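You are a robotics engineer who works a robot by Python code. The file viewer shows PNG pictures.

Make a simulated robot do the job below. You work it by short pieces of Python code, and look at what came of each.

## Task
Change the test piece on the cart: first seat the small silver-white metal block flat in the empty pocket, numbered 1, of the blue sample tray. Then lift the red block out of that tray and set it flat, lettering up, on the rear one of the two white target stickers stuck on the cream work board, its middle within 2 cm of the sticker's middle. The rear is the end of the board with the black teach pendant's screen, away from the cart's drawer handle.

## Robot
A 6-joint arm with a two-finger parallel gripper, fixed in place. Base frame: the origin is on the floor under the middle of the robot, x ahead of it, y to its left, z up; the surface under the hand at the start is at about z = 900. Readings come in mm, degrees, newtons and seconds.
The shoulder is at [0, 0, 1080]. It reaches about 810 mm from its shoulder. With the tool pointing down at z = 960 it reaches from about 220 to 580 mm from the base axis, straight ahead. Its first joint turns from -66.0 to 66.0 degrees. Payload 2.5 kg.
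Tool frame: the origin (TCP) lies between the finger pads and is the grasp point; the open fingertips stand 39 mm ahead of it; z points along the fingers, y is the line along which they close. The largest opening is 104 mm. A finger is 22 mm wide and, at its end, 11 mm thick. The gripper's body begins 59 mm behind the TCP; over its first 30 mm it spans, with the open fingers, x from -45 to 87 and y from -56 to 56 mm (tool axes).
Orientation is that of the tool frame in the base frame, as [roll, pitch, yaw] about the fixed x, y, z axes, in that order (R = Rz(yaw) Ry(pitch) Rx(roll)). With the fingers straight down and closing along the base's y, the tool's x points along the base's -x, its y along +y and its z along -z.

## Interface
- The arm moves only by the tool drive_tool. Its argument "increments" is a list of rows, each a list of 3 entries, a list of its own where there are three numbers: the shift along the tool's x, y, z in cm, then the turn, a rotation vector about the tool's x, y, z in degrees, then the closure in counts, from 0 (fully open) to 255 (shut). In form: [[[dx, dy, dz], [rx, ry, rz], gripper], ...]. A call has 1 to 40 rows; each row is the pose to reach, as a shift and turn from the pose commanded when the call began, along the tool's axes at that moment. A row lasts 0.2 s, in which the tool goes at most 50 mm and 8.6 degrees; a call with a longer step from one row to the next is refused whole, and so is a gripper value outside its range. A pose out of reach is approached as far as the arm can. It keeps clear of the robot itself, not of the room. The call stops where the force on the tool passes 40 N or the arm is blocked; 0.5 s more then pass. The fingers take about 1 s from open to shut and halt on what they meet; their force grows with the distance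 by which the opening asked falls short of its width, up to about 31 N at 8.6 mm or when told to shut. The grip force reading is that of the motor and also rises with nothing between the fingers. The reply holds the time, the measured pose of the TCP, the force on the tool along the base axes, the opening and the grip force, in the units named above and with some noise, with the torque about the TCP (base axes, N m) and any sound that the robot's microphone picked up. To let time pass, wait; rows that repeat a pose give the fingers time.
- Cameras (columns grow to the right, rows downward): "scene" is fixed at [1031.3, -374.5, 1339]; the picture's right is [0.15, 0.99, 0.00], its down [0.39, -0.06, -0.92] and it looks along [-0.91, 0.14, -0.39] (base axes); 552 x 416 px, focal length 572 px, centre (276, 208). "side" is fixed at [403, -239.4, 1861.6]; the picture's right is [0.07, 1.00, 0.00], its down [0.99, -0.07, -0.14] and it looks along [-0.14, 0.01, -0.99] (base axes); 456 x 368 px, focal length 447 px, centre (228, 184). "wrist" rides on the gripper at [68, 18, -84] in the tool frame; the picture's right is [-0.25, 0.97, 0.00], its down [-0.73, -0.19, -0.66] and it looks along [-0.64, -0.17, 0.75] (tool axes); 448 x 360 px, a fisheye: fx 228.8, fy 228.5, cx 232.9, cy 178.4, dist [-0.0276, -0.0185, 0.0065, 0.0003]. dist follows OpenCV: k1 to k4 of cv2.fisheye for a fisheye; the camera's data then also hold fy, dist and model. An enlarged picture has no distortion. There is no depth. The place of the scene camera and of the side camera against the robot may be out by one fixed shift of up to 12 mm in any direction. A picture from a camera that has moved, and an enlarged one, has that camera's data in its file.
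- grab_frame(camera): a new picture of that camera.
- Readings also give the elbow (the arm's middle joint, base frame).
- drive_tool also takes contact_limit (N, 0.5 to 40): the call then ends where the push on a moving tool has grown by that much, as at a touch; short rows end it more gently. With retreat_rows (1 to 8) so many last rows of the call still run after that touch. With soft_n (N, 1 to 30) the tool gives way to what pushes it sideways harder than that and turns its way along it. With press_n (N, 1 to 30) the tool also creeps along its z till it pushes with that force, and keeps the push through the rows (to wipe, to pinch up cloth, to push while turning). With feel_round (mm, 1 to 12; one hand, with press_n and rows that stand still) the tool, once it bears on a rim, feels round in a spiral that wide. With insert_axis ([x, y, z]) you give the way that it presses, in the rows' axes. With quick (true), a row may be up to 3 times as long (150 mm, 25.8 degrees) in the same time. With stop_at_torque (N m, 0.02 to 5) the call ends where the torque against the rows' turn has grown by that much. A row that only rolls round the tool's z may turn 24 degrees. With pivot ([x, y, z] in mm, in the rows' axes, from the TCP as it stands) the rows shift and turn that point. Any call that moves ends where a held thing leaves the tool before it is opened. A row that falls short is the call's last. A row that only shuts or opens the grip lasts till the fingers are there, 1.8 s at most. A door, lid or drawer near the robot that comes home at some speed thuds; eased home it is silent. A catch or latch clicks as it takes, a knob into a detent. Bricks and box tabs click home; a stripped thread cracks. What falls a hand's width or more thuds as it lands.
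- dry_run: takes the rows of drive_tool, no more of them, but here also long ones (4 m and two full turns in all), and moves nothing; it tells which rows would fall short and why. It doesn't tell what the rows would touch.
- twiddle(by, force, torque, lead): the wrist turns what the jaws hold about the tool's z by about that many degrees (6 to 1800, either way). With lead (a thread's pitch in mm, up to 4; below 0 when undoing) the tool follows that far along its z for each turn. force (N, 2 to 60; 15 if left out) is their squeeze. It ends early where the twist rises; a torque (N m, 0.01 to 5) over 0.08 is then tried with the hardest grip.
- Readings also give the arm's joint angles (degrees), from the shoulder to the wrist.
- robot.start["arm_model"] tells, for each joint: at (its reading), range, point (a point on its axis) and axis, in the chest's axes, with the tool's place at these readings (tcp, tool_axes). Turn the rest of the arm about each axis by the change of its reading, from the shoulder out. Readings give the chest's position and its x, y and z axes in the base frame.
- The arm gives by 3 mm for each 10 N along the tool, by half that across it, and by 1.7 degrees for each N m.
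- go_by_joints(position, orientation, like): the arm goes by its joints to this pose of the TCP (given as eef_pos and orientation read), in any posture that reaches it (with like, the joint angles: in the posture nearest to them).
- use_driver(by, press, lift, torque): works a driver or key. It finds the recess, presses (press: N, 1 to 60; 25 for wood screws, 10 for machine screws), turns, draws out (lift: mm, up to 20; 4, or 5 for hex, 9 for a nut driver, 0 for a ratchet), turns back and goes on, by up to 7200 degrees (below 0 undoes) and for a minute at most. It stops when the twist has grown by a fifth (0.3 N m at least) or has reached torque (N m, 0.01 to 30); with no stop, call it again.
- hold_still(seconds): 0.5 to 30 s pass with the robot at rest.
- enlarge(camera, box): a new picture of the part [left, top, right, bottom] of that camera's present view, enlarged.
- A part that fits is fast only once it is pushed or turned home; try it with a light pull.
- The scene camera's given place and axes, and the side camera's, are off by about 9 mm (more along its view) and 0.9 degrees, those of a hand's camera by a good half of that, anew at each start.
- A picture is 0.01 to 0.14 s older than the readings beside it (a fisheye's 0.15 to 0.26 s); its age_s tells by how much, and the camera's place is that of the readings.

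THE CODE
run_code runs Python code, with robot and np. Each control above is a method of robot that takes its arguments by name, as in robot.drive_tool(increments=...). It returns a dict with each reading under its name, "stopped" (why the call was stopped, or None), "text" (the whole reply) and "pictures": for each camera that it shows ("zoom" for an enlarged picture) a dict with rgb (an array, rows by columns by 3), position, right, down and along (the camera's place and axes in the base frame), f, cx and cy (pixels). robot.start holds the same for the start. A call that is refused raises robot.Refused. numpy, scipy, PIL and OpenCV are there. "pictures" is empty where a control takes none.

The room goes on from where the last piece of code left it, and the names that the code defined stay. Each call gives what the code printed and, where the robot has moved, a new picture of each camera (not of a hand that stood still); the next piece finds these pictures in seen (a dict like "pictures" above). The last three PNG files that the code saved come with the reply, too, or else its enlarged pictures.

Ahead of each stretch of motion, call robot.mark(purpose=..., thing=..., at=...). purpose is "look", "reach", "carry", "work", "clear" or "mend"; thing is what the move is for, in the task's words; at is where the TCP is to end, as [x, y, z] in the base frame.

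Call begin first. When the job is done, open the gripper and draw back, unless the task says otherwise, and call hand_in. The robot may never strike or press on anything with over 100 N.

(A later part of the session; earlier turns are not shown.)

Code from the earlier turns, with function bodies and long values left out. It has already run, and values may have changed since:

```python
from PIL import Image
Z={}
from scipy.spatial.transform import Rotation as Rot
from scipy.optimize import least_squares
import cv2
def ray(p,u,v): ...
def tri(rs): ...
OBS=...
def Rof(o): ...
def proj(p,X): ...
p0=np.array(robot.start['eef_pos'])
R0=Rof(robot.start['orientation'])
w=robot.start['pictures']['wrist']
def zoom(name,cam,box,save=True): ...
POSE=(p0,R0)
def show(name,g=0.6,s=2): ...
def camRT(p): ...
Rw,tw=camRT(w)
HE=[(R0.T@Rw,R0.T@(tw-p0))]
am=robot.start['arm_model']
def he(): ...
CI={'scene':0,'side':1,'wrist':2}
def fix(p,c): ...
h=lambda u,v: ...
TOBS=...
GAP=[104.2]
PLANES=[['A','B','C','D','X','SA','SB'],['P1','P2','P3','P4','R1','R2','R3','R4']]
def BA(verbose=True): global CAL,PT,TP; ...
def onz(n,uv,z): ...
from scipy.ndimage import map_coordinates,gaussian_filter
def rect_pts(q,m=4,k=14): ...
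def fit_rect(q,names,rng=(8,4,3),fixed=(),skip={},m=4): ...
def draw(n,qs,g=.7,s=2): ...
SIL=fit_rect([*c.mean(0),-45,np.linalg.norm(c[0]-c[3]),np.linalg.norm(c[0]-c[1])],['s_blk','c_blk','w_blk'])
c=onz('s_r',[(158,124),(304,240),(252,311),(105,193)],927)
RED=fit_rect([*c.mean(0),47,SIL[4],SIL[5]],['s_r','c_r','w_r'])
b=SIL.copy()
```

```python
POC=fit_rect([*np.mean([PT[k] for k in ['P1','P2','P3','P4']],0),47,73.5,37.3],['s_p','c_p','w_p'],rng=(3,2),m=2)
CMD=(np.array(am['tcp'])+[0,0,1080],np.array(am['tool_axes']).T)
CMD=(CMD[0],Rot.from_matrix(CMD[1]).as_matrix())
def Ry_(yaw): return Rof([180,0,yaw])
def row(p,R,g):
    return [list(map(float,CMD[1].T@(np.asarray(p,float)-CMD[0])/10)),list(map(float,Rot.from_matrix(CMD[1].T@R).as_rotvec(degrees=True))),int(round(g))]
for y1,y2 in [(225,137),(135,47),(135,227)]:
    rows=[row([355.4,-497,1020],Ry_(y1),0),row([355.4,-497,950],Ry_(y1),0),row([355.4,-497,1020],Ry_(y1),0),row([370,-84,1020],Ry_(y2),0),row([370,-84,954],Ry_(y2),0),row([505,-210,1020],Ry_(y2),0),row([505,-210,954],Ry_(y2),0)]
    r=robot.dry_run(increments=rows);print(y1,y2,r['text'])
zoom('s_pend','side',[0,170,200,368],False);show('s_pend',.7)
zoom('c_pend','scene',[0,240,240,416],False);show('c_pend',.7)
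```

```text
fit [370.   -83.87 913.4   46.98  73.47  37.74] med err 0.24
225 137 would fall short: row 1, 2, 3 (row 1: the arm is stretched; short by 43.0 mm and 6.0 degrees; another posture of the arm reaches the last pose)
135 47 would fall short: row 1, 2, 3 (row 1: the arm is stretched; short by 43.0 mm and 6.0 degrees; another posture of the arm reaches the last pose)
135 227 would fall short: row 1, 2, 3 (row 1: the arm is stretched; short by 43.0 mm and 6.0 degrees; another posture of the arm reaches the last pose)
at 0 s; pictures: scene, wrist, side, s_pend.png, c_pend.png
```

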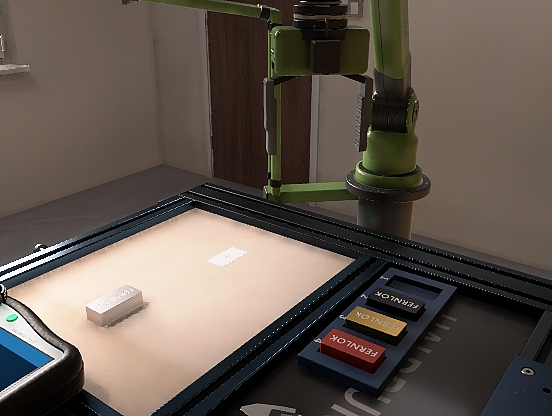

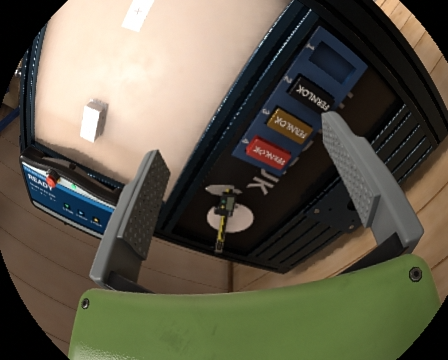

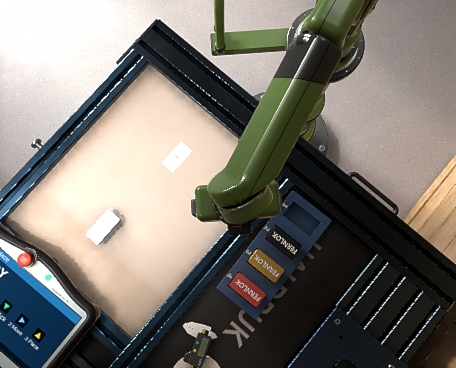

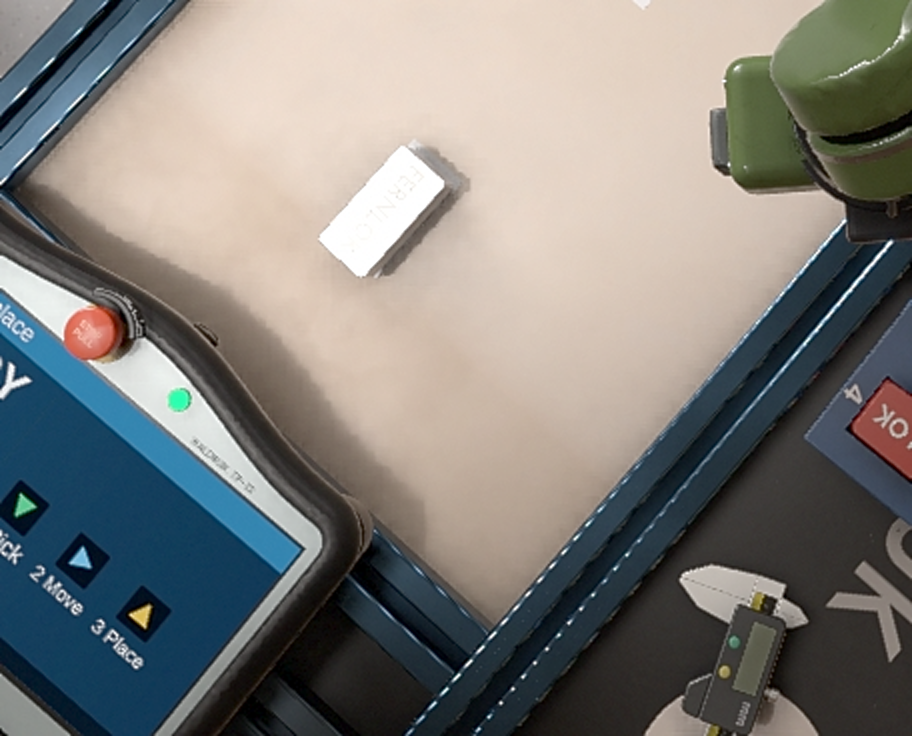

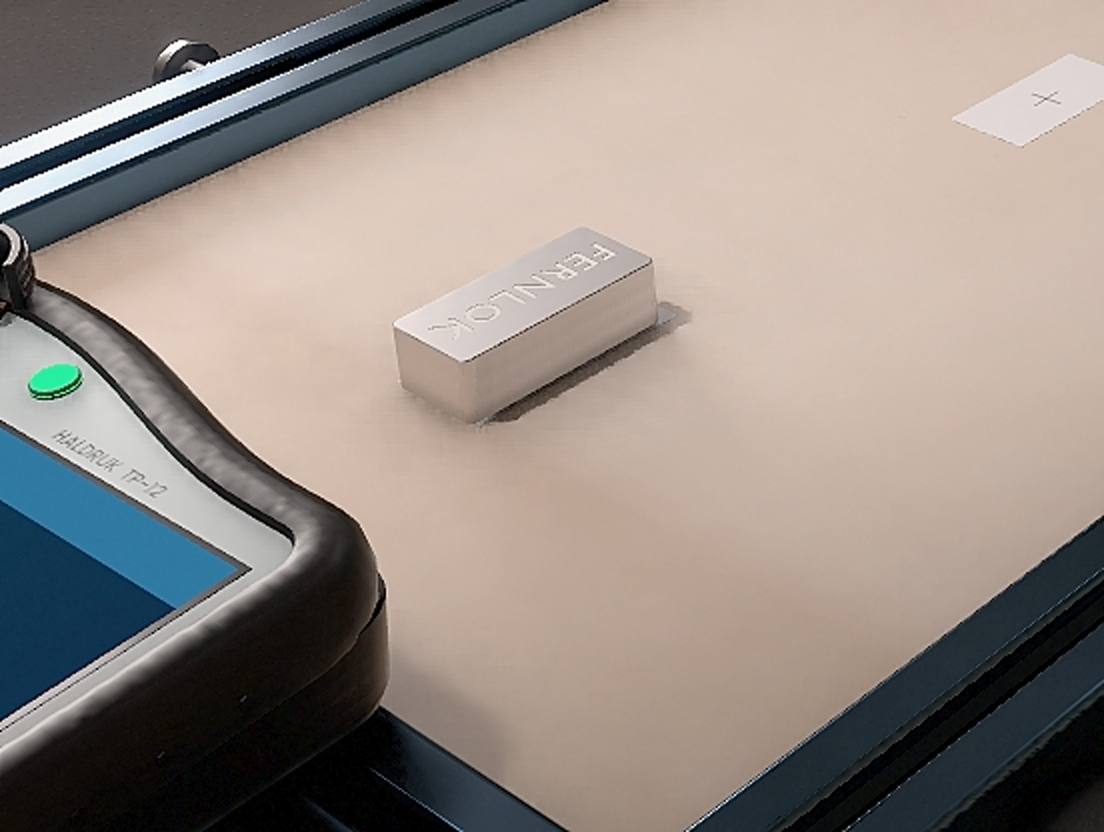

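```python
AX=np.array(am['axis']);PN=np.array(am['point']);AT=np.array(am['at'])
def fk(q):
    R=np.eye(3);t=np.zeros(3);pts=[]
    for i in range(7):
        pts.append(R@PN[i]+t+[0,0,1080])
        Ri=Rot.from_rotvec(AX[i]*np.radians(q[i]-AT[i])).as_matrix()
        t=t+R@(PN[i]-Ri@PN[i]);R=R@Ri
    return R@np.array(am['tcp'])+t+[0,0,1080],R@np.array(am['tool_axes']).T,np.array(pts)
def ik(p,R,q0):
    idx=[0,1,3,4,5,6]
    def f(x):
        q=np.zeros(7);q[idx]=x;a,b,_=fk(q)
        return np.r_[a-p,200*Rot.from_matrix(R.T@b).as_rotvec()]
    s=least_squares(f,np.array(q0)[idx]);q=np.zeros(7);q[idx]=s.x;return q,np.linalg.norm(s.fun)
def RL(a,th):
    # fingers lean by th toward heading a; they close across that heading
    a=np.radians(a);th=np.radians(th);u=np.array([np.cos(a),np.sin(a),0]);y=np.array([-u[1],u[0],0]);z=np.sin(th)*u+[0,0,-np.cos(th)]
    return np.stack([np.cross(y,z),y,z],1)
for th in [8,10,12,14,16,18,20]:
    out=[];rows=[]
    for c,a in [([355.4,-497,970],-45),([355.4,-497,913],-45),([370,-84,970],47),([370,-84,917],47),([505,-210,970],47),([505,-210,917],47)]:
        R=RL(a,th);p=np.array(c)-R[:,2]*39;q,e=ik(p,R,AT);out.append((q.round(0).tolist(),round(e,1)));rows.append(row(p,R,0))
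    print(th,robot.dry_run(increments=rows)['text']);[print('   ',o) for o in out]
```

```text
8 every row is in reach
    ([55.0, 63.0, 0.0, 31.0, -26.0, 93.0, -38.0], np.float64(0.0))
    ([55.0, 64.0, 0.0, 40.0, -21.0, 80.0, -33.0], np.float64(0.0))
    ([17.0, 21.0, 0.0, 111.0, -3.0, 52.0, -85.0], np.float64(0.0))
    ([17.0, 28.0, 0.0, 115.0, 2.0, 40.0, -85.0], np.float64(0.0))
    ([26.0, 50.0, 0.0, 58.0, -16.0, 83.0, -100.0], np.float64(0.0))
    ([26.0, 53.0, 0.0, 63.0, -12.0, 73.0, -97.0], np.float64(0.0))
10 every row is in reach
    ([55.0, 59.0, 0.0, 39.0, -23.0, 85.0, -35.0], np.float64(0.0))
    ([55.0, 62.0, 0.0, 46.0, -18.0, 73.0, -31.0], np.float64(0.0))
    ([19.0, 21.0, 0.0, 112.0, -0.0, 51.0, -88.0], np.float64(0.0))
    ([19.0, 27.0, 0.0, 116.0, 6.0, 39.0, -89.0], np.float64(0.0))
    ([27.0, 50.0, 0.0, 59.0, -13.0, 82.0, -101.0], np.float64(0.0))
    ([27.0, 53.0, 0.0, 64.0, -9.0, 72.0, -99.0], np.float64(0.0))
12 every row is in reach
    ([55.0, 56.0, 0.0, 45.0, -20.0, 79.0, -33.0], np.float64(0.0))
    ([55.0, 59.0, 0.0, 51.0, -16.0, 68.0, -30.0], np.float64(0.0))
    ([20.0, 21.0, 0.0, 113.0, 3.0, 50.0, -92.0], np.float64(0.0))
    ([20.0, 27.0, 0.0, 117.0, 11.0, 38.0, -94.0], np.float64(0.0))
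    ([28.0, 49.0, 0.0, 60.0, -10.0, 80.0, -102.0], np.float64(0.0))
    ([28.0, 53.0, 0.0, 65.0, -6.0, 71.0, -101.0], np.float64(0.0))
14 every row is in reach
    ([55.0, 54.0, 0.0, 50.0, -17.0, 73.0, -32.0], np.float64(0.0))
    ([55.0, 57.0, 0.0, 56.0, -14.0, 62.0, -29.0], np.float64(0.0))
    ([21.0, 20.0, 0.0, 114.0, 7.0, 49.0, -95.0], np.float64(0.0))
    ([21.0, 27.0, 0.0, 118.0, 15.0, 38.0, -98.0], np.float64(0.0))
    ([29.0, 49.0, 0.0, 61.0, -8.0, 79.0, -104.0], np.float64(0.0))
    ([29.0, 52.0, 0.0, 66.0, -3.0, 70.0, -103.0], np.float64(0.0))
16 every row is in reach
    ([56.0, 52.0, 0.0, 55.0, -15.0, 67.0, -30.0], np.float64(0.0))
    ([56.0, 56.0, 0.0, 60.0, -11.0, 57.0, -28.0], np.float64(0.0))
    ([22.0, 20.0, 0.0, 115.0, 10.0, 48.0, -99.0], np.float64(0.0))
    ([22.0, 27.0, 0.0, 118.0, 19.0, 37.0, -103.0], np.float64(0.0))
    ([30.0, 48.0, 0.0, 62.0, -5.0, 78.0, -105.0], np.float64(0.0))
    ([30.0, 52.0, 0.0, 67.0, -1.0, 69.0, -105.0], np.float64(0.0))
18 every row is in reach
    ([56.0, 50.0, 0.0, 59.0, -13.0, 62.0, -30.0], np.float64(0.0))
    ([56.0, 54.0, 0.0, 63.0, -9.0, 52.0, -27.0], np.float64(0.0))
    ([24.0, 20.0, 0.0, 116.0, 14.0, 48.0, -103.0], np.float64(0.0))
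    ([24.0, 27.0, 0.0, 119.0, 24.0, 37.0, -108.0], np.float64(0.0))
    ([30.0, 48.0, 0.0, 63.0, -2.0, 77.0, -107.0], np.float64(0.0))
    ([30.0, 52.0, 0.0, 68.0, 2.0, 68.0, -107.0], np.float64(0.0))
20 every row is in reach
    ([56.0, 49.0, 0.0, 63.0, -10.0, 57.0, -29.0], np.float64(0.0))
    ([56.0, 53.0, 0.0, 67.0, -7.0, 47.0, -27.0], np.float64(0.0))
    ([25.0, 20.0, 0.0, 116.0, 17.0, 48.0, -107.0], np.float64(0.0))
    ([25.0, 27.0, 0.0, 120.0, 28.0, 37.0, -114.0], np.float64(0.0))
    ([31.0, 48.0, 0.0, 64.0, 0.0, 77.0, -109.0], np.float64(0.0))
    ([31.0, 52.0, 0.0, 68.0, 5.0, 68.0, -109.0], np.float64(0.0))
at 0 s; pictures: scene, wrist, side
```

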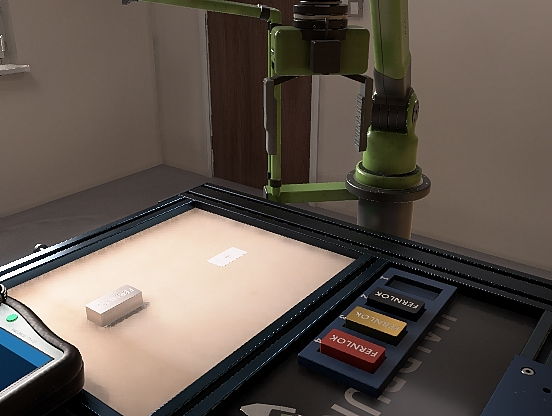

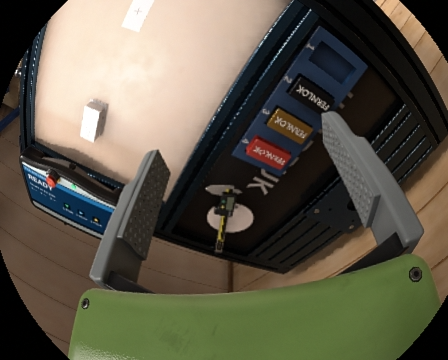

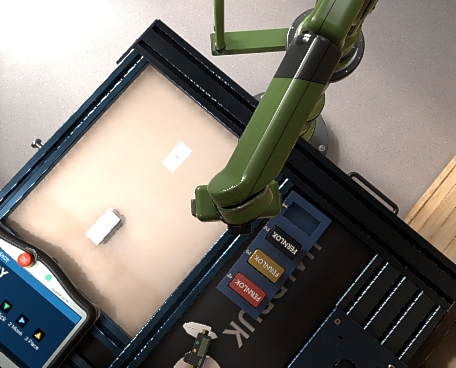

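```python
from scipy.spatial.transform import Slerp
TH=8;G=0;LOG=[]
def drive(poses,**kw):
    global CMD,POSE,G,LAST
    rows=[row(*x) for x in poses]
    r=robot.drive_tool(increments=rows,**kw);LAST=r
    POSE=(np.array(r['eef_pos']),Rof(r['orientation']));G=poses[-1][2]
    CMD=(np.array(poses[-1][0],float),poses[-1][1]) if r['stopped'] is None else POSE
    if 'wrist' in r['pictures']:
        Rw,tw=camRT(r['pictures']['wrist']);HE.append((POSE[1].T@Rw,POSE[1].T@(tw-POSE[0])))
    print(r['text']);print('stopped',r['stopped'],'err',(POSE[0]-poses[-1][0]).round(1),Rot.from_matrix(POSE[1]@poses[-1][1].T).as_rotvec(degrees=True).round(2))
    LOG.append(r);return r
def path(ctrl,R1,g1=None,v=200,wv=36,rot=(0,1),gr=(0,1),nmin=3,start=None):
    # Bezier curve from the commanded pose through control points, eased at both ends
    from math import comb
    pS,RS,gS=start if start else (CMD[0],CMD[1],G)
    g1=gS if g1 is None else g1
    C=np.array([pS]+list(ctrl),float);k=len(C)-1;t=np.linspace(0,1,400)
    B=sum(comb(k,i)*np.outer(t**i*(1-t)**(k-i),C[i]) for i in range(k+1))
    s=np.r_[0,np.cumsum(np.linalg.norm(np.diff(B,axis=0),axis=1))]+t*1e-6;s/=s[-1]
    sl=Slerp([0,1],Rot.from_matrix([RS,R1]))
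    tt=np.linspace(0,1,400);vel=np.sin(np.pi/2*np.clip(np.minimum(tt,1-tt)/.3,0,1));e=np.cumsum(vel);e/=e[-1]
    for n in range(nmin,41):
        u=np.interp(np.arange(n+1)/n,tt,e);P=np.stack([np.interp(u,s,B[:,i]) for i in range(3)],1)
        Rs=sl(np.clip((u-rot[0])/(rot[1]-rot[0]),0,1));g=gS+(g1-gS)*np.clip((u-gr[0])/(gr[1]-gr[0]),0,1)
        if np.linalg.norm(np.diff(P,axis=0),axis=1).max()<=v*.2 and np.degrees((Rs[:-1].inv()*Rs[1:]).magnitude().max())<=wv*.2:break
    return [(P[i],Rs[i].as_matrix(),g[i]) for i in range(1,n+1)]
RS_=RL(-45.0,TH)
pre=np.array([355.9,-497.6,913])-RS_[:,2]*(39+50)
ps=path([pre+[-25,30,70],pre],RS_,135,rot=(0,.85),gr=(.1,.8))
d=robot.dry_run(increments=[row(*x) for x in ps]);print(len(ps),d['text'])
print([ik(x[0],x[1],AT)[0][3].round() for x in ps])
if 'every row' in d['text']:
    robot.mark(purpose='reach',thing='silver-white metal block',at=pre.tolist())
    drive(ps)
```

```text
10 every row is in reach
[np.float64(76.0), np.float64(75.0), np.float64(73.0), np.float64(70.0), np.float64(66.0), np.float64(61.0), np.float64(55.0), np.float64(48.0), np.float64(41.0), np.float64(38.0)]
clock: 2.5
eef_pos: [346.9, -491.9, 999.6]
orientation: [179.9, 7.6, 134.9]
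force: [0.0, -0.5, -0.3]
ft_torque: [0.02, -0.01, -0.01]
finger_gap: 48.8
gripper_force: 0.0
joint angles: [55.2, 61.5, 0.0, 35.7, -25.0, 89.6, -36.8]
elbow: [172.3, -248.9, 1214.0]
joints allow a turn about the tool's z of: [200.0, -130.0]
chest position: [0.8, 1.1, 1079.9]
chest axes: [[1.0, 0.0, 0.0], [0.0, 1.0, 0.0], [0.0, 0.0, 1.0]]
stopped None err [-0.2 -3.1 -1.5] [ 0.35  0.21 -0.09]
at 2 s; pictures: scene, wrist, side
```

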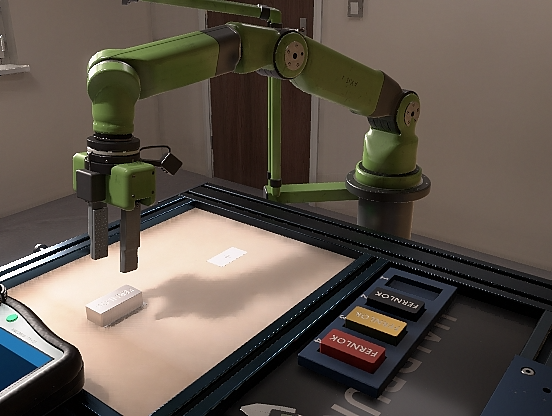

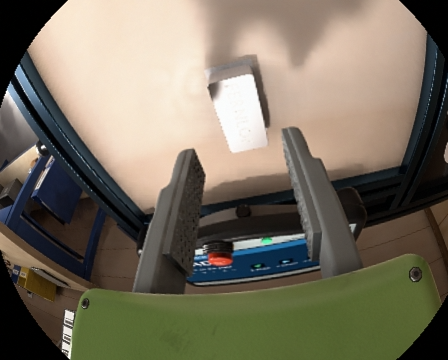

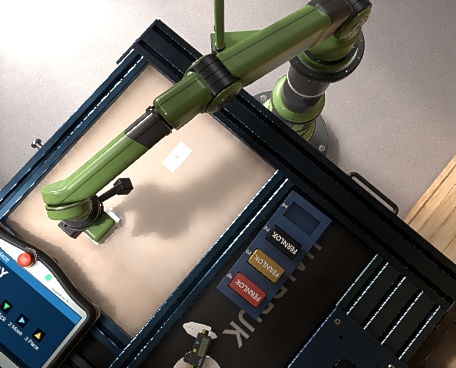

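```python
print(fk(np.array(LAST['joint angles']))[0],CMD[0],POSE[0]);print([h_[1].round(1) for h_ in HE])
r=robot.grab_frame(camera='wrist');print(r['text'],r['pictures']['wrist']['position'],LAST['pictures'].get('wrist',{}).get('position'))
def pose_from_cam():
    Rw,tw=camRT(robot.grab_frame(camera='wrist')['pictures']['wrist']);Rh,th=HE[1];R=Rw@Rh.T
    R=Rot.from_matrix(R).as_matrix();return tw-R@th,R
pc=pose_from_cam();print(pc[0],Rot.from_matrix(pc[1]).as_euler('xyz',degrees=True))
zoom('c1_f','scene',[65,195,175,278],False);show('c1_f')
zoom('w1_b','wrist',[180,45,295,160],False);show('w1_b',1)
zoom('w1_f','wrist',[150,110,335,295],False);show('w1_f')
for n in ['c1_f','w1_f']:
    for z in (39,39-69.3):
        for t in [(10.4,-25,z),(-10.4,-25,z),(10.4,25,z),(-10.4,25,z)]:
            print(n,t,(2*proj(fix(Z[n],CAL),pc[0]+pc[1]@np.array(t))).round(1))
for k in ['SA','SB']:print(k,2*proj(fix(Z['w1_b'],CAL),PT[k]))
```

```text
[ 347.62339004 -491.4500606  1000.06406307] [ 347.14148833 -488.84148833 1001.13385812] [ 346.9 -491.9  999.6]
[array([ 67. ,  18.9, -84.5]), array([ 67.8,  18.3, -83.7])]
taken [ 305.4 -422.4 1072.7] None
[ 347.95477851 -490.73116306  998.80107184] [179.90184312   7.71589171 134.92446475]
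c1_f (10.4, -25, 39) [430.5 689.3]
c1_f (-10.4, -25, 39) [300.9 729.7]
c1_f (10.4, 25, 39) [674.  799.6]
c1_f (-10.4, 25, 39) [544.8 844. ]
c1_f (10.4, -25, -30.299999999999997) [429.8 202.2]
c1_f (-10.4, -25, -30.299999999999997) [296.7 233. ]
c1_f (10.4, 25, -30.299999999999997) [679.9 296.9]
c1_f (-10.4, 25, -30.299999999999997) [547.3 331.1]
w1_f (10.4, -25, 39) [252.5 161.9]
w1_f (-10.4, -25, 39) [297.1 268.5]
w1_f (10.4, 25, 39) [588.4  84.4]
w1_f (-10.4, 25, 39) [604.8 204.5]
w1_f (10.4, -25, -30.299999999999997) [161.3 557. ]
w1_f (-10.4, -25, -30.299999999999997) [241.8 667.6]
w1_f (10.4, 25, -30.299999999999997) [715.4 470.7]
w1_f (-10.4, 25, -30.299999999999997) [722.9 604.3]
SA [205.62937537 244.90633996]
SB [543.48101649 139.98495713]
at 2 s; pictures: c1_f.png, w1_b.png, w1_f.png
```

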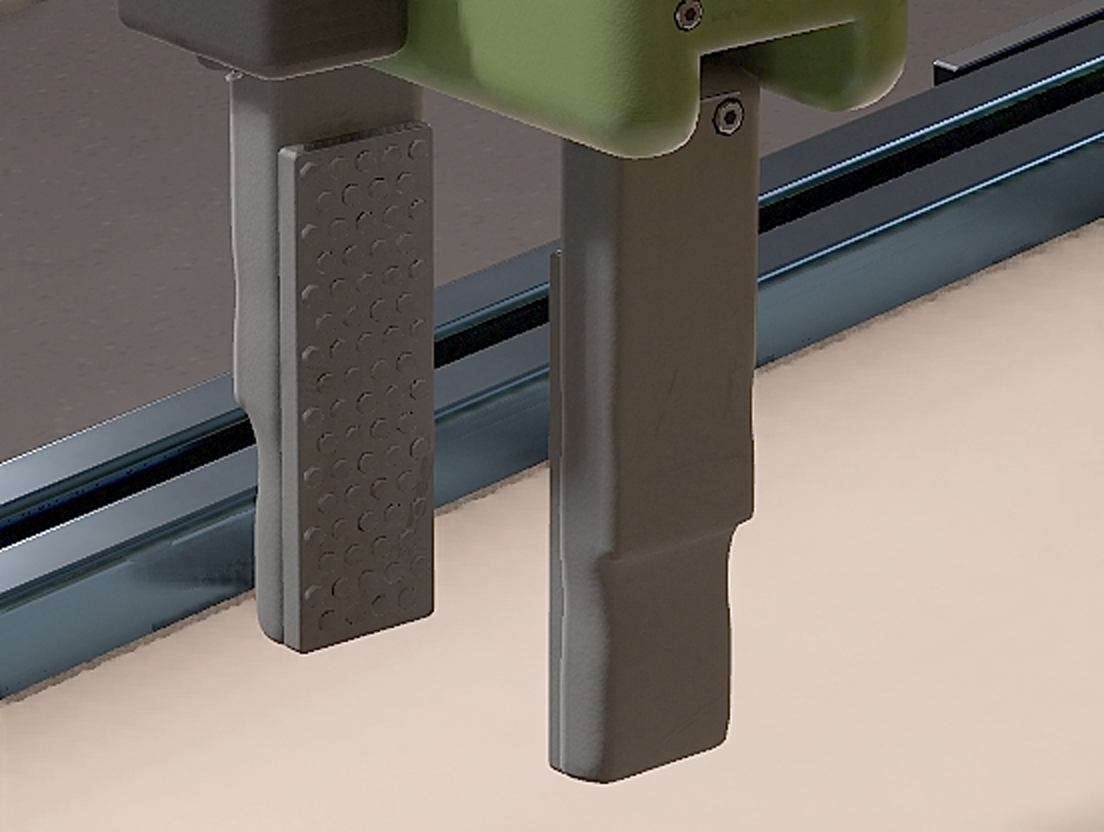

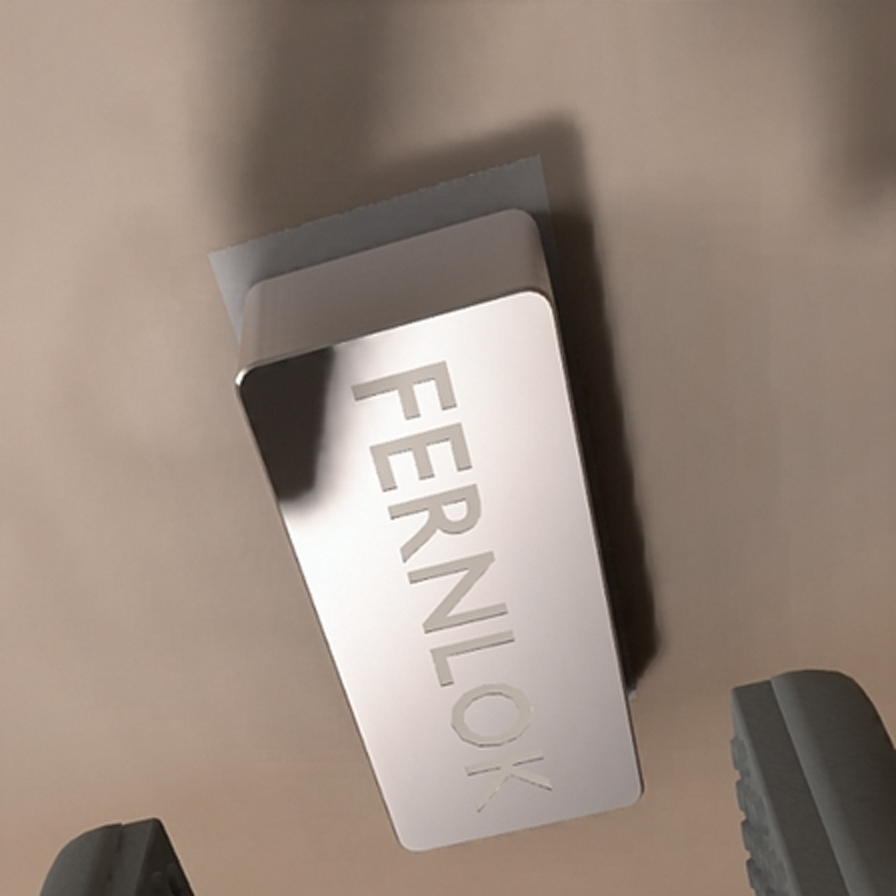

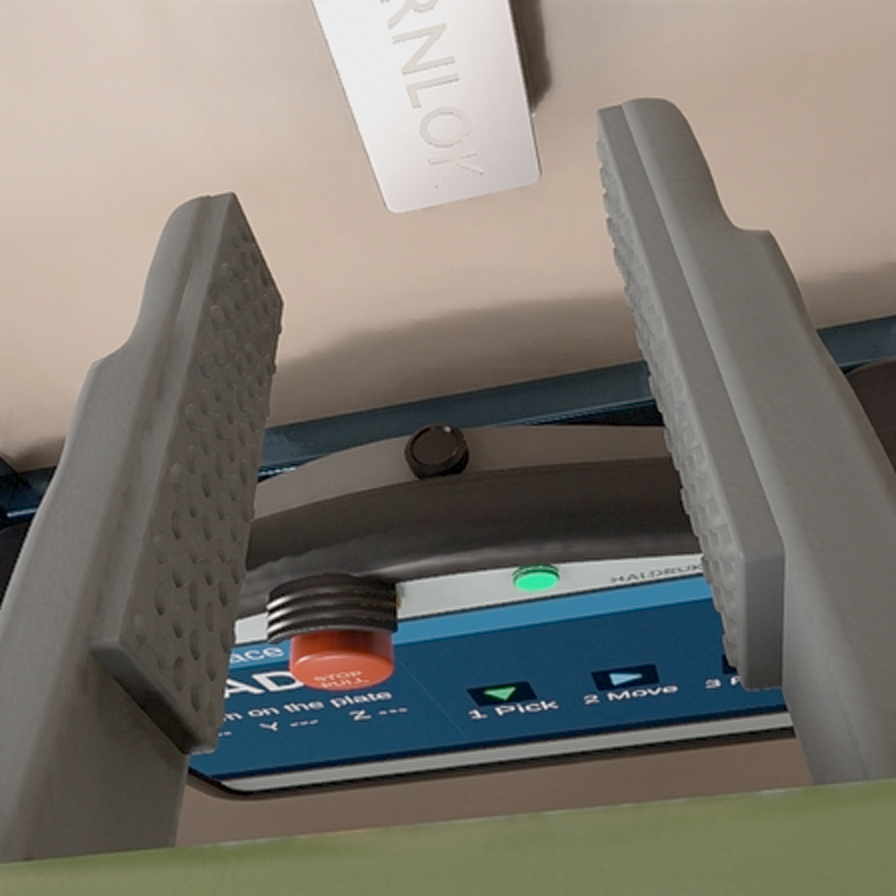

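```python
POSE=pc
for n in ['c1_f','w1_b','w1_f']:Z[n]['pose']=pc
P_init=(np.array(am['tcp'])+[0,0,1080],Rot.from_matrix(np.array(am['tool_axes']).T).as_matrix())
for n in ['c_f1','c_f2','w_f1','w_f2']:Z[n]['pose']=P_init
GAP=[104.2,48.8]
TOBS+= [('c1_f',1,-1,'tip',1,h(434,614)),('c1_f',-1,-1,'tip',1,h(302,654)),('c1_f',1,-1,'top',1,h(432,125)),('c1_f',-1,-1,'top',1,h(296,154)),('c1_f',-1,1,'tip',1,h(549,767)),('c1_f',-1,1,'top',1,h(550,252)),
('w1_f',1,-1,'tip',1,h(233,192)),('w1_f',-1,-1,'tip',1,h(283,303)),('w1_f',1,-1,'top',1,h(121,645)),('w1_f',-1,-1,'top',1,h(216,751)),('w1_f',1,1,'tip',1,h(597,109)),('w1_f',1,1,'top',1,h(747,560)),('w1_f',-1,1,'top',1,h(746,689))]
OBS['SA']['w1_b']=h(208,253);OBS['SB']['w1_b']=h(540,155)
OBS['F1']={'w1_b':h(445,361),'c_blk':h(768,241),'s_blk':(266.5,131),'w_blk':h(516,443)}
OBS['K1']={'w1_b':h(476,813),'c_blk':h(281,437),'s_blk':(127,246),'w_blk':h(449,636)}
BA()
SIL=fit_rect(SIL,['s_blk','c_blk','w_blk','w1_b'],rng=(6,3,2))
POC=fit_rect([*np.mean([PT[k] for k in ['P1','P2','P3','P4']],0),47,73.5,37.3],['s_p','c_p','w_p'],rng=(3,2),m=2)
RED=fit_rect(RED,['s_r','c_r','w_r'])
draw('w1_b',[SIL])
```

```text
cost 40.472960121234735 219
[[ 2.89 11.44 -6.15  0.29 -0.75 -0.43]
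 [-6.87 11.27  6.45  0.    0.36  0.14]
 [-4.83 -5.96 -2.79  0.19 -0.22 -0.37]]
tool [10.64 69.56 52.94 38.9  25.74 28.87]
A [ 182.1 -327.2  900.1] [0.4 0.4 0.6]
B [ 205.3 -304.   900.1] [0.5 0.3 0.6]
C [ 250.1 -348.   900.1] [0.4 0.3 0.6]
D [ 227.  -371.9  900.1] [0.4 0.3 0.6]
X [ 216.1 -337.9  900.1] [0.4 0.3 0.6]
P1 [331.3 -96.8 913.2] [0.6 0.4 0.6]
P2 [381.3 -42.6 913.2] [0.7 0.4 0.6]
P3 [408.5 -67.8 913.2] [0.7 0.4 0.6]
P4 [ 358.7 -122.4  913.2] [0.6 0.3 0.6]
T1 [308.3 -95.4 912.2] [0.7 0.4 0.7]
T2 [377.3 -20.1 912.3] [0.7 0.4 0.7]
R1 [ 468.2 -222.5  913.2] [0.6 0.4 0.6]
R2 [ 517.7 -168.9  913.2] [0.6 0.4 0.6]
R3 [ 545.2 -194.5  913.2] [0.6 0.4 0.6]
R4 [ 495.6 -248.6  913.2] [0.5 0.4 0.6]
T4 [ 497.9 -271.2  911.9] [0.5 0.4 0.7]
T3 [ 568.1 -196.2  912.8] [0.7 0.5 0.7]
SA [ 315.7 -483.7  900.1] [0.2 0.2 0.6]
SB [ 341.9 -457.   900.1] [0.3 0.2 0.6]
F1 [ 338.7 -473.1  921.1] [0.2 0.2 0.6]
K1 [ 374.1 -522.5  921. ] [0.3 0.2 0.6]
[('F1', 's_blk', array([-0.3,  2.4])), ((-1, -1, 'tip'), 'w_f1', array([-0.2,  2.7])), ((1, -1, 'top'), 'w_f1', array([ 2.2, -3.4])), ((-1, 1, 'top'), 'c1_f', array([2.3, 0.2]))]
fit [ 356.66 -497.85  921.1   -44.79   69.12   33.16] med err 0.28
fit [369.9  -82.62 913.11  47.16  73.79  37.95] med err 0.25
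fit [ 505.67 -208.39  924.89   47.22   69.66   34.24] med err 0.43
at 2 s; pictures: w1_b_d.png
```

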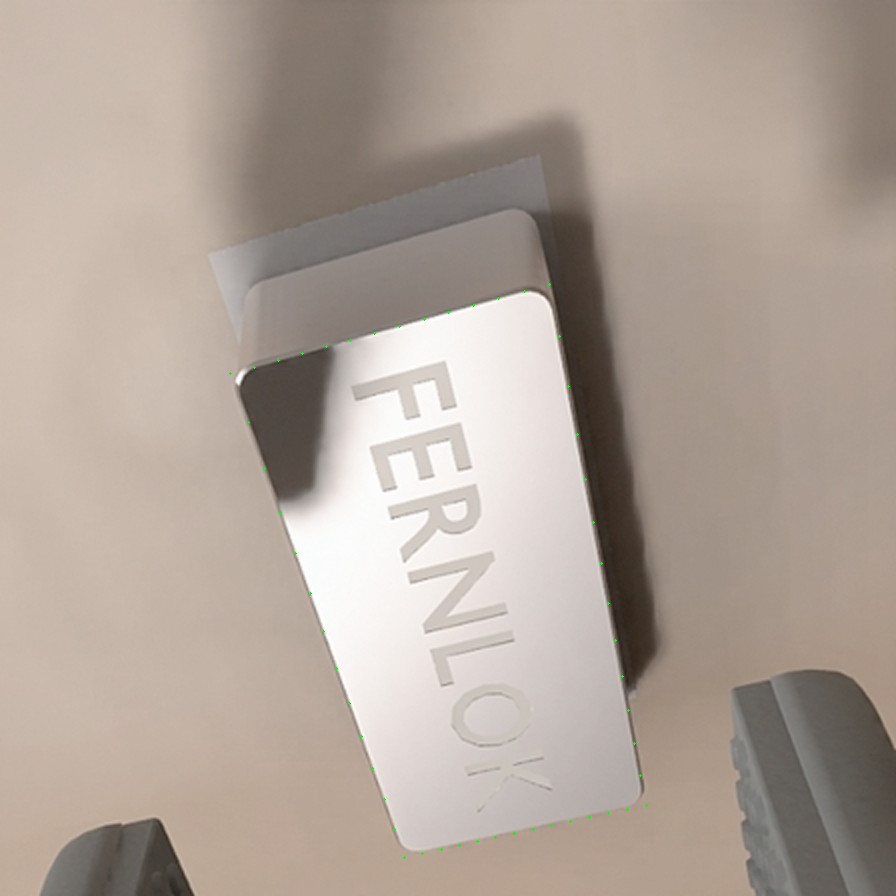

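```python
def comp(p,R):
    # command that should give the wanted pose, given the present tracking offset
    pa,Ra=pose_from_cam()
    return np.asarray(p)+(CMD[0]-pa),Rot.from_matrix(CMD[1]@Ra.T@R).as_matrix()
def state():
    global POSE
    POSE=pose_from_cam();z=POSE[1][:,2];y=POSE[1][:,1]
    print('pose',POSE[0].round(1),'off',(POSE[0]-CMD[0]).round(1),Rot.from_matrix(POSE[1]@CMD[1].T).as_rotvec(degrees=True).round(2),'tip26',(POSE[0]+26*z).round(1),'head',round(np.degrees(np.arctan2(-y[0],y[1])),2),'lean',round(np.degrees(np.arccos(-z[2])),2))
RS_=RL(SIL[3],TH)
tgt=np.array([SIL[0]+.7,SIL[1]-.7,913.2])-26*RS_[:,2]
pc_,Rc_=comp(tgt,RS_)
robot.mark(purpose='reach',thing='silver-white metal block',at=tgt.tolist())
drive(path([pc_],Rc_,v=80));state();print(tgt)
zoom('c2_f','scene',[70,262,170,337],False);show('c2_f')
```

```text
clock: 3.8
eef_pos: [354.1, -494.1, 942.0]
orientation: [-180.0, 8.4, 135.5]
force: [0.5, 1.1, -0.9]
ft_torque: [0.03, -0.01, -0.05]
finger_gap: 48.8
gripper_force: 0.1
joint angles: [54.9, 65.0, 0.0, 40.7, -20.4, 78.0, -32.9]
elbow: [179.5, -255.1, 1193.9]
joints allow a turn about the tool's z of: [200.0, -140.0]
chest position: [0.8, 1.1, 1079.9]
chest axes: [[1.0, 0.0, 0.0], [0.0, 1.0, 0.0], [0.0, 0.0, 1.0]]
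stopped None err [0.1 0.  0.7] [-0.01 -0.15  0.23]
pose [ 354.5 -494.2  941.2] off [ 0.5 -0.1 -0. ] [ 0.   -0.25  0.17] tip26 [ 357.3 -496.9  915.5] head -44.56 lean 8.46
[ 354.7900035  -495.99671379  938.94696979]
at 4 s; pictures: scene, wrist, side, c2_f.png
```

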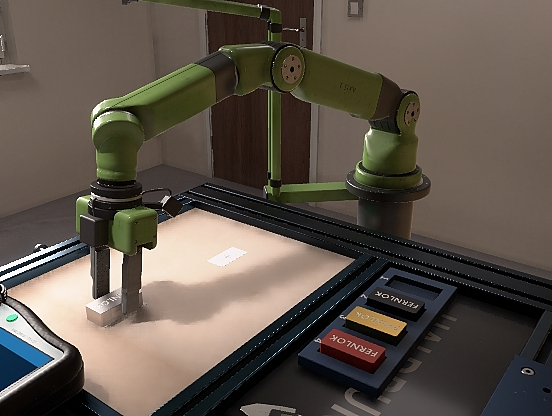

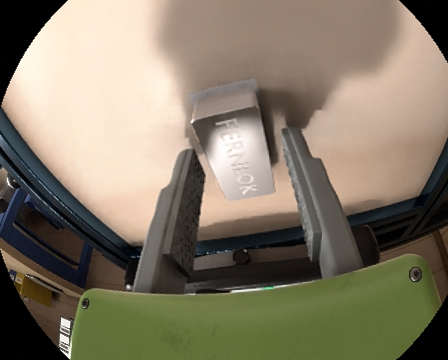

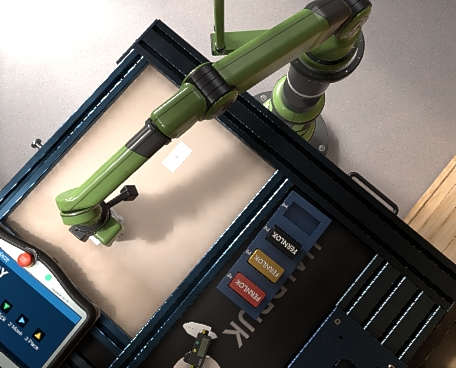

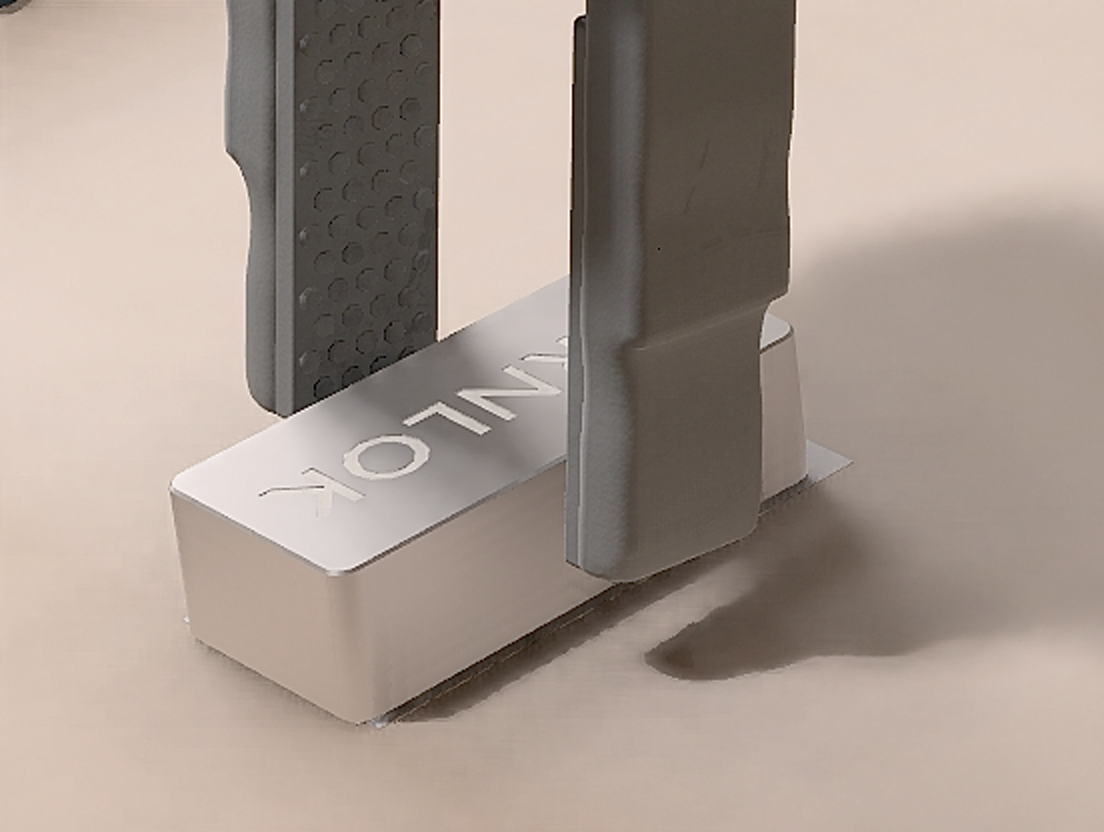

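```python
zoom('w2_b','wrist',[165,70,305,210],False);show('w2_b',.8)
q=fit_rect(SIL,['w2_b','c2_f'],rng=(6,3,2),fixed=(4,5))
drive([(tgt,RS_,140),(tgt,RS_,160),(tgt,RS_,255)]);state()
zoom('w3_b','wrist',[165,70,305,210],False);show('w3_b',.8)
zoom('c3_f','scene',[70,262,170,337],False);show('c3_f')
SIL3=fit_rect(SIL,['w3_b','c3_f'],rng=(6,3,2),fixed=(4,5))
```

```text
fit [ 356.57 -497.43  920.81  -44.88   69.12   33.16] med err 0.73
clock: 4.9
eef_pos: [354.8, -496.6, 939.1]
orientation: [-179.7, 7.9, 135.4]
force: [0.5, -0.2, -0.3]
mean force: [0.22, -0.01, -0.3]
ft_torque: [0.03, 0.03, -0.03]
finger_gap: 34.0
gripper_force: 30.7
joint angles: [54.8, 66.4, 0.0, 38.0, -21.6, 80.0, -33.4]
elbow: [180.6, -254.0, 1186.5]
joints allow a turn about the tool's z of: [200.0, -140.0]
chest position: [0.8, 1.1, 1079.9]
chest axes: [[1.0, 0.0, 0.0], [0.0, 1.0, 0.0], [0.0, 0.0, 1.0]]
stopped None err [ 0.  -0.6  0.2] [-0.14  0.28  0.15]
pose [ 354.9 -497.1  939. ] off [ 0.1 -1.1  0. ] [-0.22  0.26  0.32] tip26 [ 357.4 -499.8  913.2] head -44.47 lean 7.98
fit [ 356.01 -498.42  921.03  -44.38   69.12   33.16] med err 0.31
at 5 s; pictures: scene, wrist, side, w2_b.png, w3_b.png, c3_f.png
```

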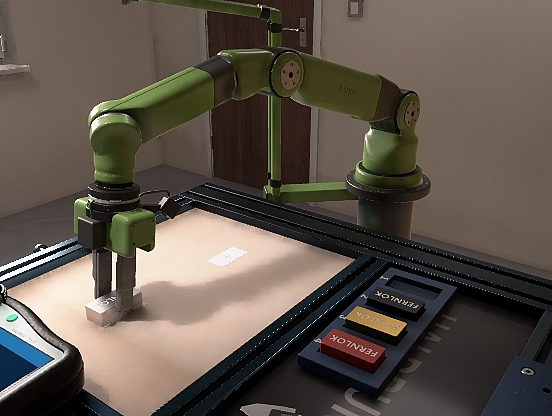

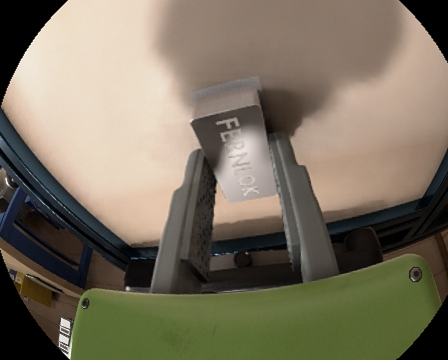

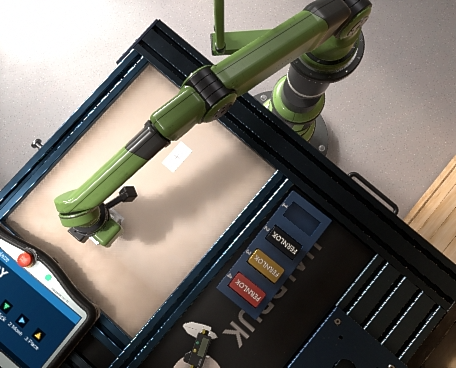

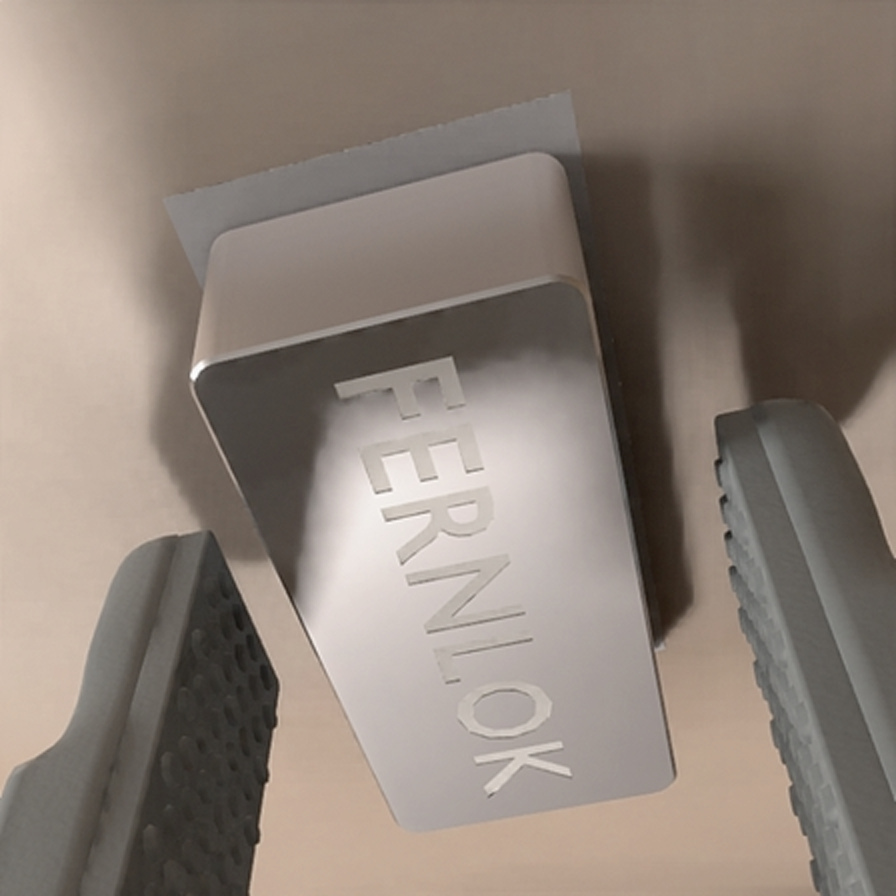

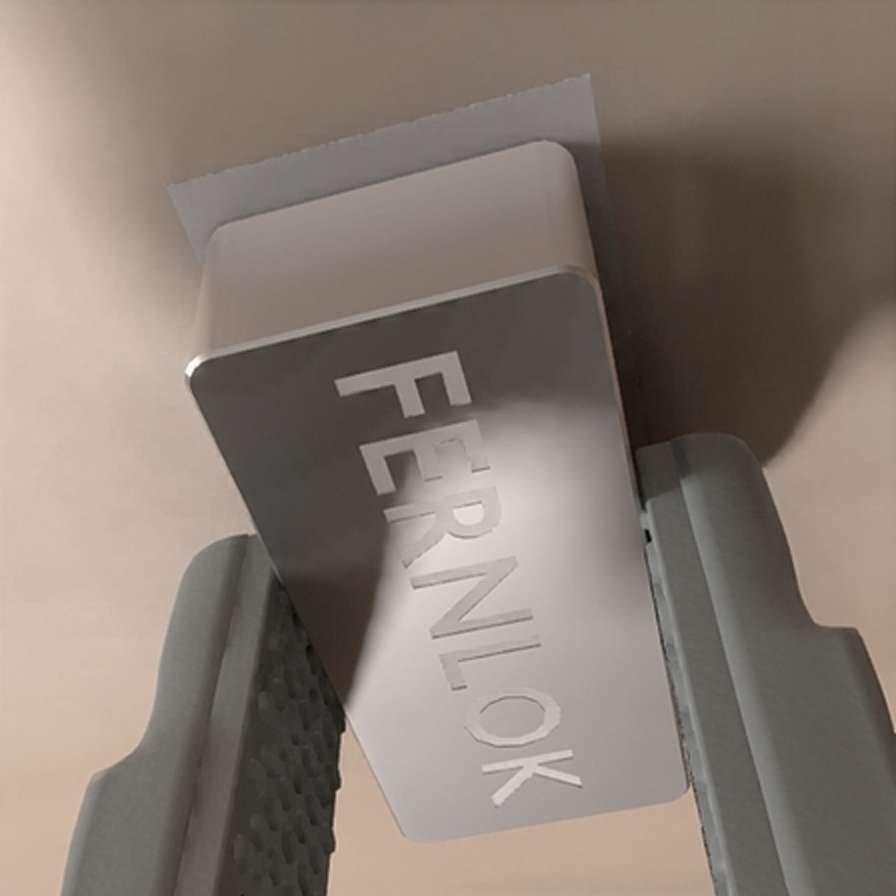

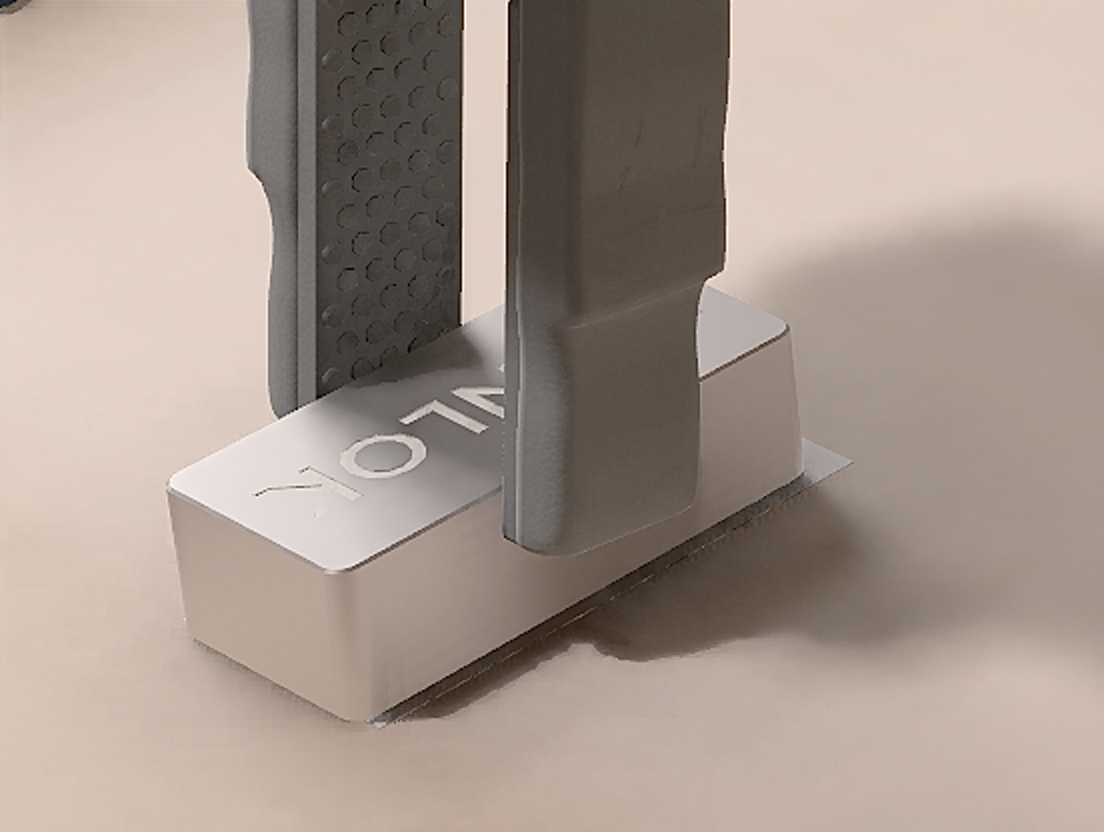

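```python
GR=(POSE[0].copy(),POSE[1].copy(),SIL3.copy())
def tool_for(x,y,ztop,a,gr=None):
    p,R,q=gr or GR;D=Rot.from_euler('z',a-q[3],degrees=True).as_matrix()
    return np.array([x,y,ztop])+D@(p-q[:3]),D@R
p1,R1=tool_for(POC[0],POC[1],949,POC[3])
ps=path([CMD[0]+[-4,5,95],p1+[0,0,80],p1],R1,255,v=220,wv=40,rot=(.06,.94))
d=robot.dry_run(increments=[row(*x) for x in ps]);print(len(ps),d['text']);print([x[0].round().tolist() for x in ps])
if 'every row' in d['text']:
    robot.mark(purpose='carry',thing='silver-white metal block',at=tool_for(POC[0],POC[1],925,POC[3])[0].tolist())
    drive(ps);state()
    zoom('w4_b','wrist',[165,70,305,210],False)
    zoom('w4_p','wrist',[150,40,330,220],False);show('w4_p',.6)
    zoom('c4_p','scene',[350,235,470,325],False);show('c4_p',.6)
    zoom('s4_st','side',[70,195,146,256]);zoom('c4_st','scene',[70,270,162,340],False)
```

```text
17 every row is in reach
[[355.0, -495.0, 944.0], [354.0, -489.0, 958.0], [354.0, -471.0, 975.0], [355.0, -444.0, 989.0], [356.0, -413.0, 1000.0], [357.0, -379.0, 1008.0], [358.0, -345.0, 1013.0], [359.0, -311.0, 1017.0], [361.0, -276.0, 1019.0], [362.0, -242.0, 1019.0], [363.0, -207.0, 1018.0], [365.0, -173.0, 1014.0], [366.0, -140.0, 1008.0], [367.0, -111.0, 998.0], [368.0, -92.0, 985.0], [369.0, -84.0, 972.0], [369.0, -84.0, 967.0]]
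clock: 6.6
eef_pos: [356.6, -360.1, 1011.5]
orientation: [-179.5, 8.4, 166.1]
force: [-0.8, -0.6, -0.4]
ft_torque: [-0.04, 0.01, 0.02]
finger_gap: 0.3
gripper_force: 28.2
joint angles: [47.0, 38.8, 0.0, 79.0, -12.4, 64.5, -53.3]
elbow: [154.2, -168.9, 1319.7]
joints allow a turn about the tool's z of: [220.0, -120.0]
chest position: [0.8, 1.1, 1079.9]
chest axes: [[1.0, 0.0, 0.0], [0.0, 1.0, 0.0], [0.0, 0.0, 1.0]]
stopped in row 7: the held thing left the tool; the commanded pose is now the measured one
stopped stopped in row 7: the held thing left the tool; the commanded pose is now the measured one err [ -12.  -276.3   44.5] [-2.000e-02 -4.800e-01 -6.104e+01]
pose [ 356.  -360.9 1011.4] off [-0.6 -0.8 -0.1] [ 0.03 -0.12  0.01] tip26 [ 359.7 -362.1  985.6] head -13.97 lean 8.52
at 7 s; pictures: scene, wrist, side, w4_p.png, c4_p.png, s4_st.png
```

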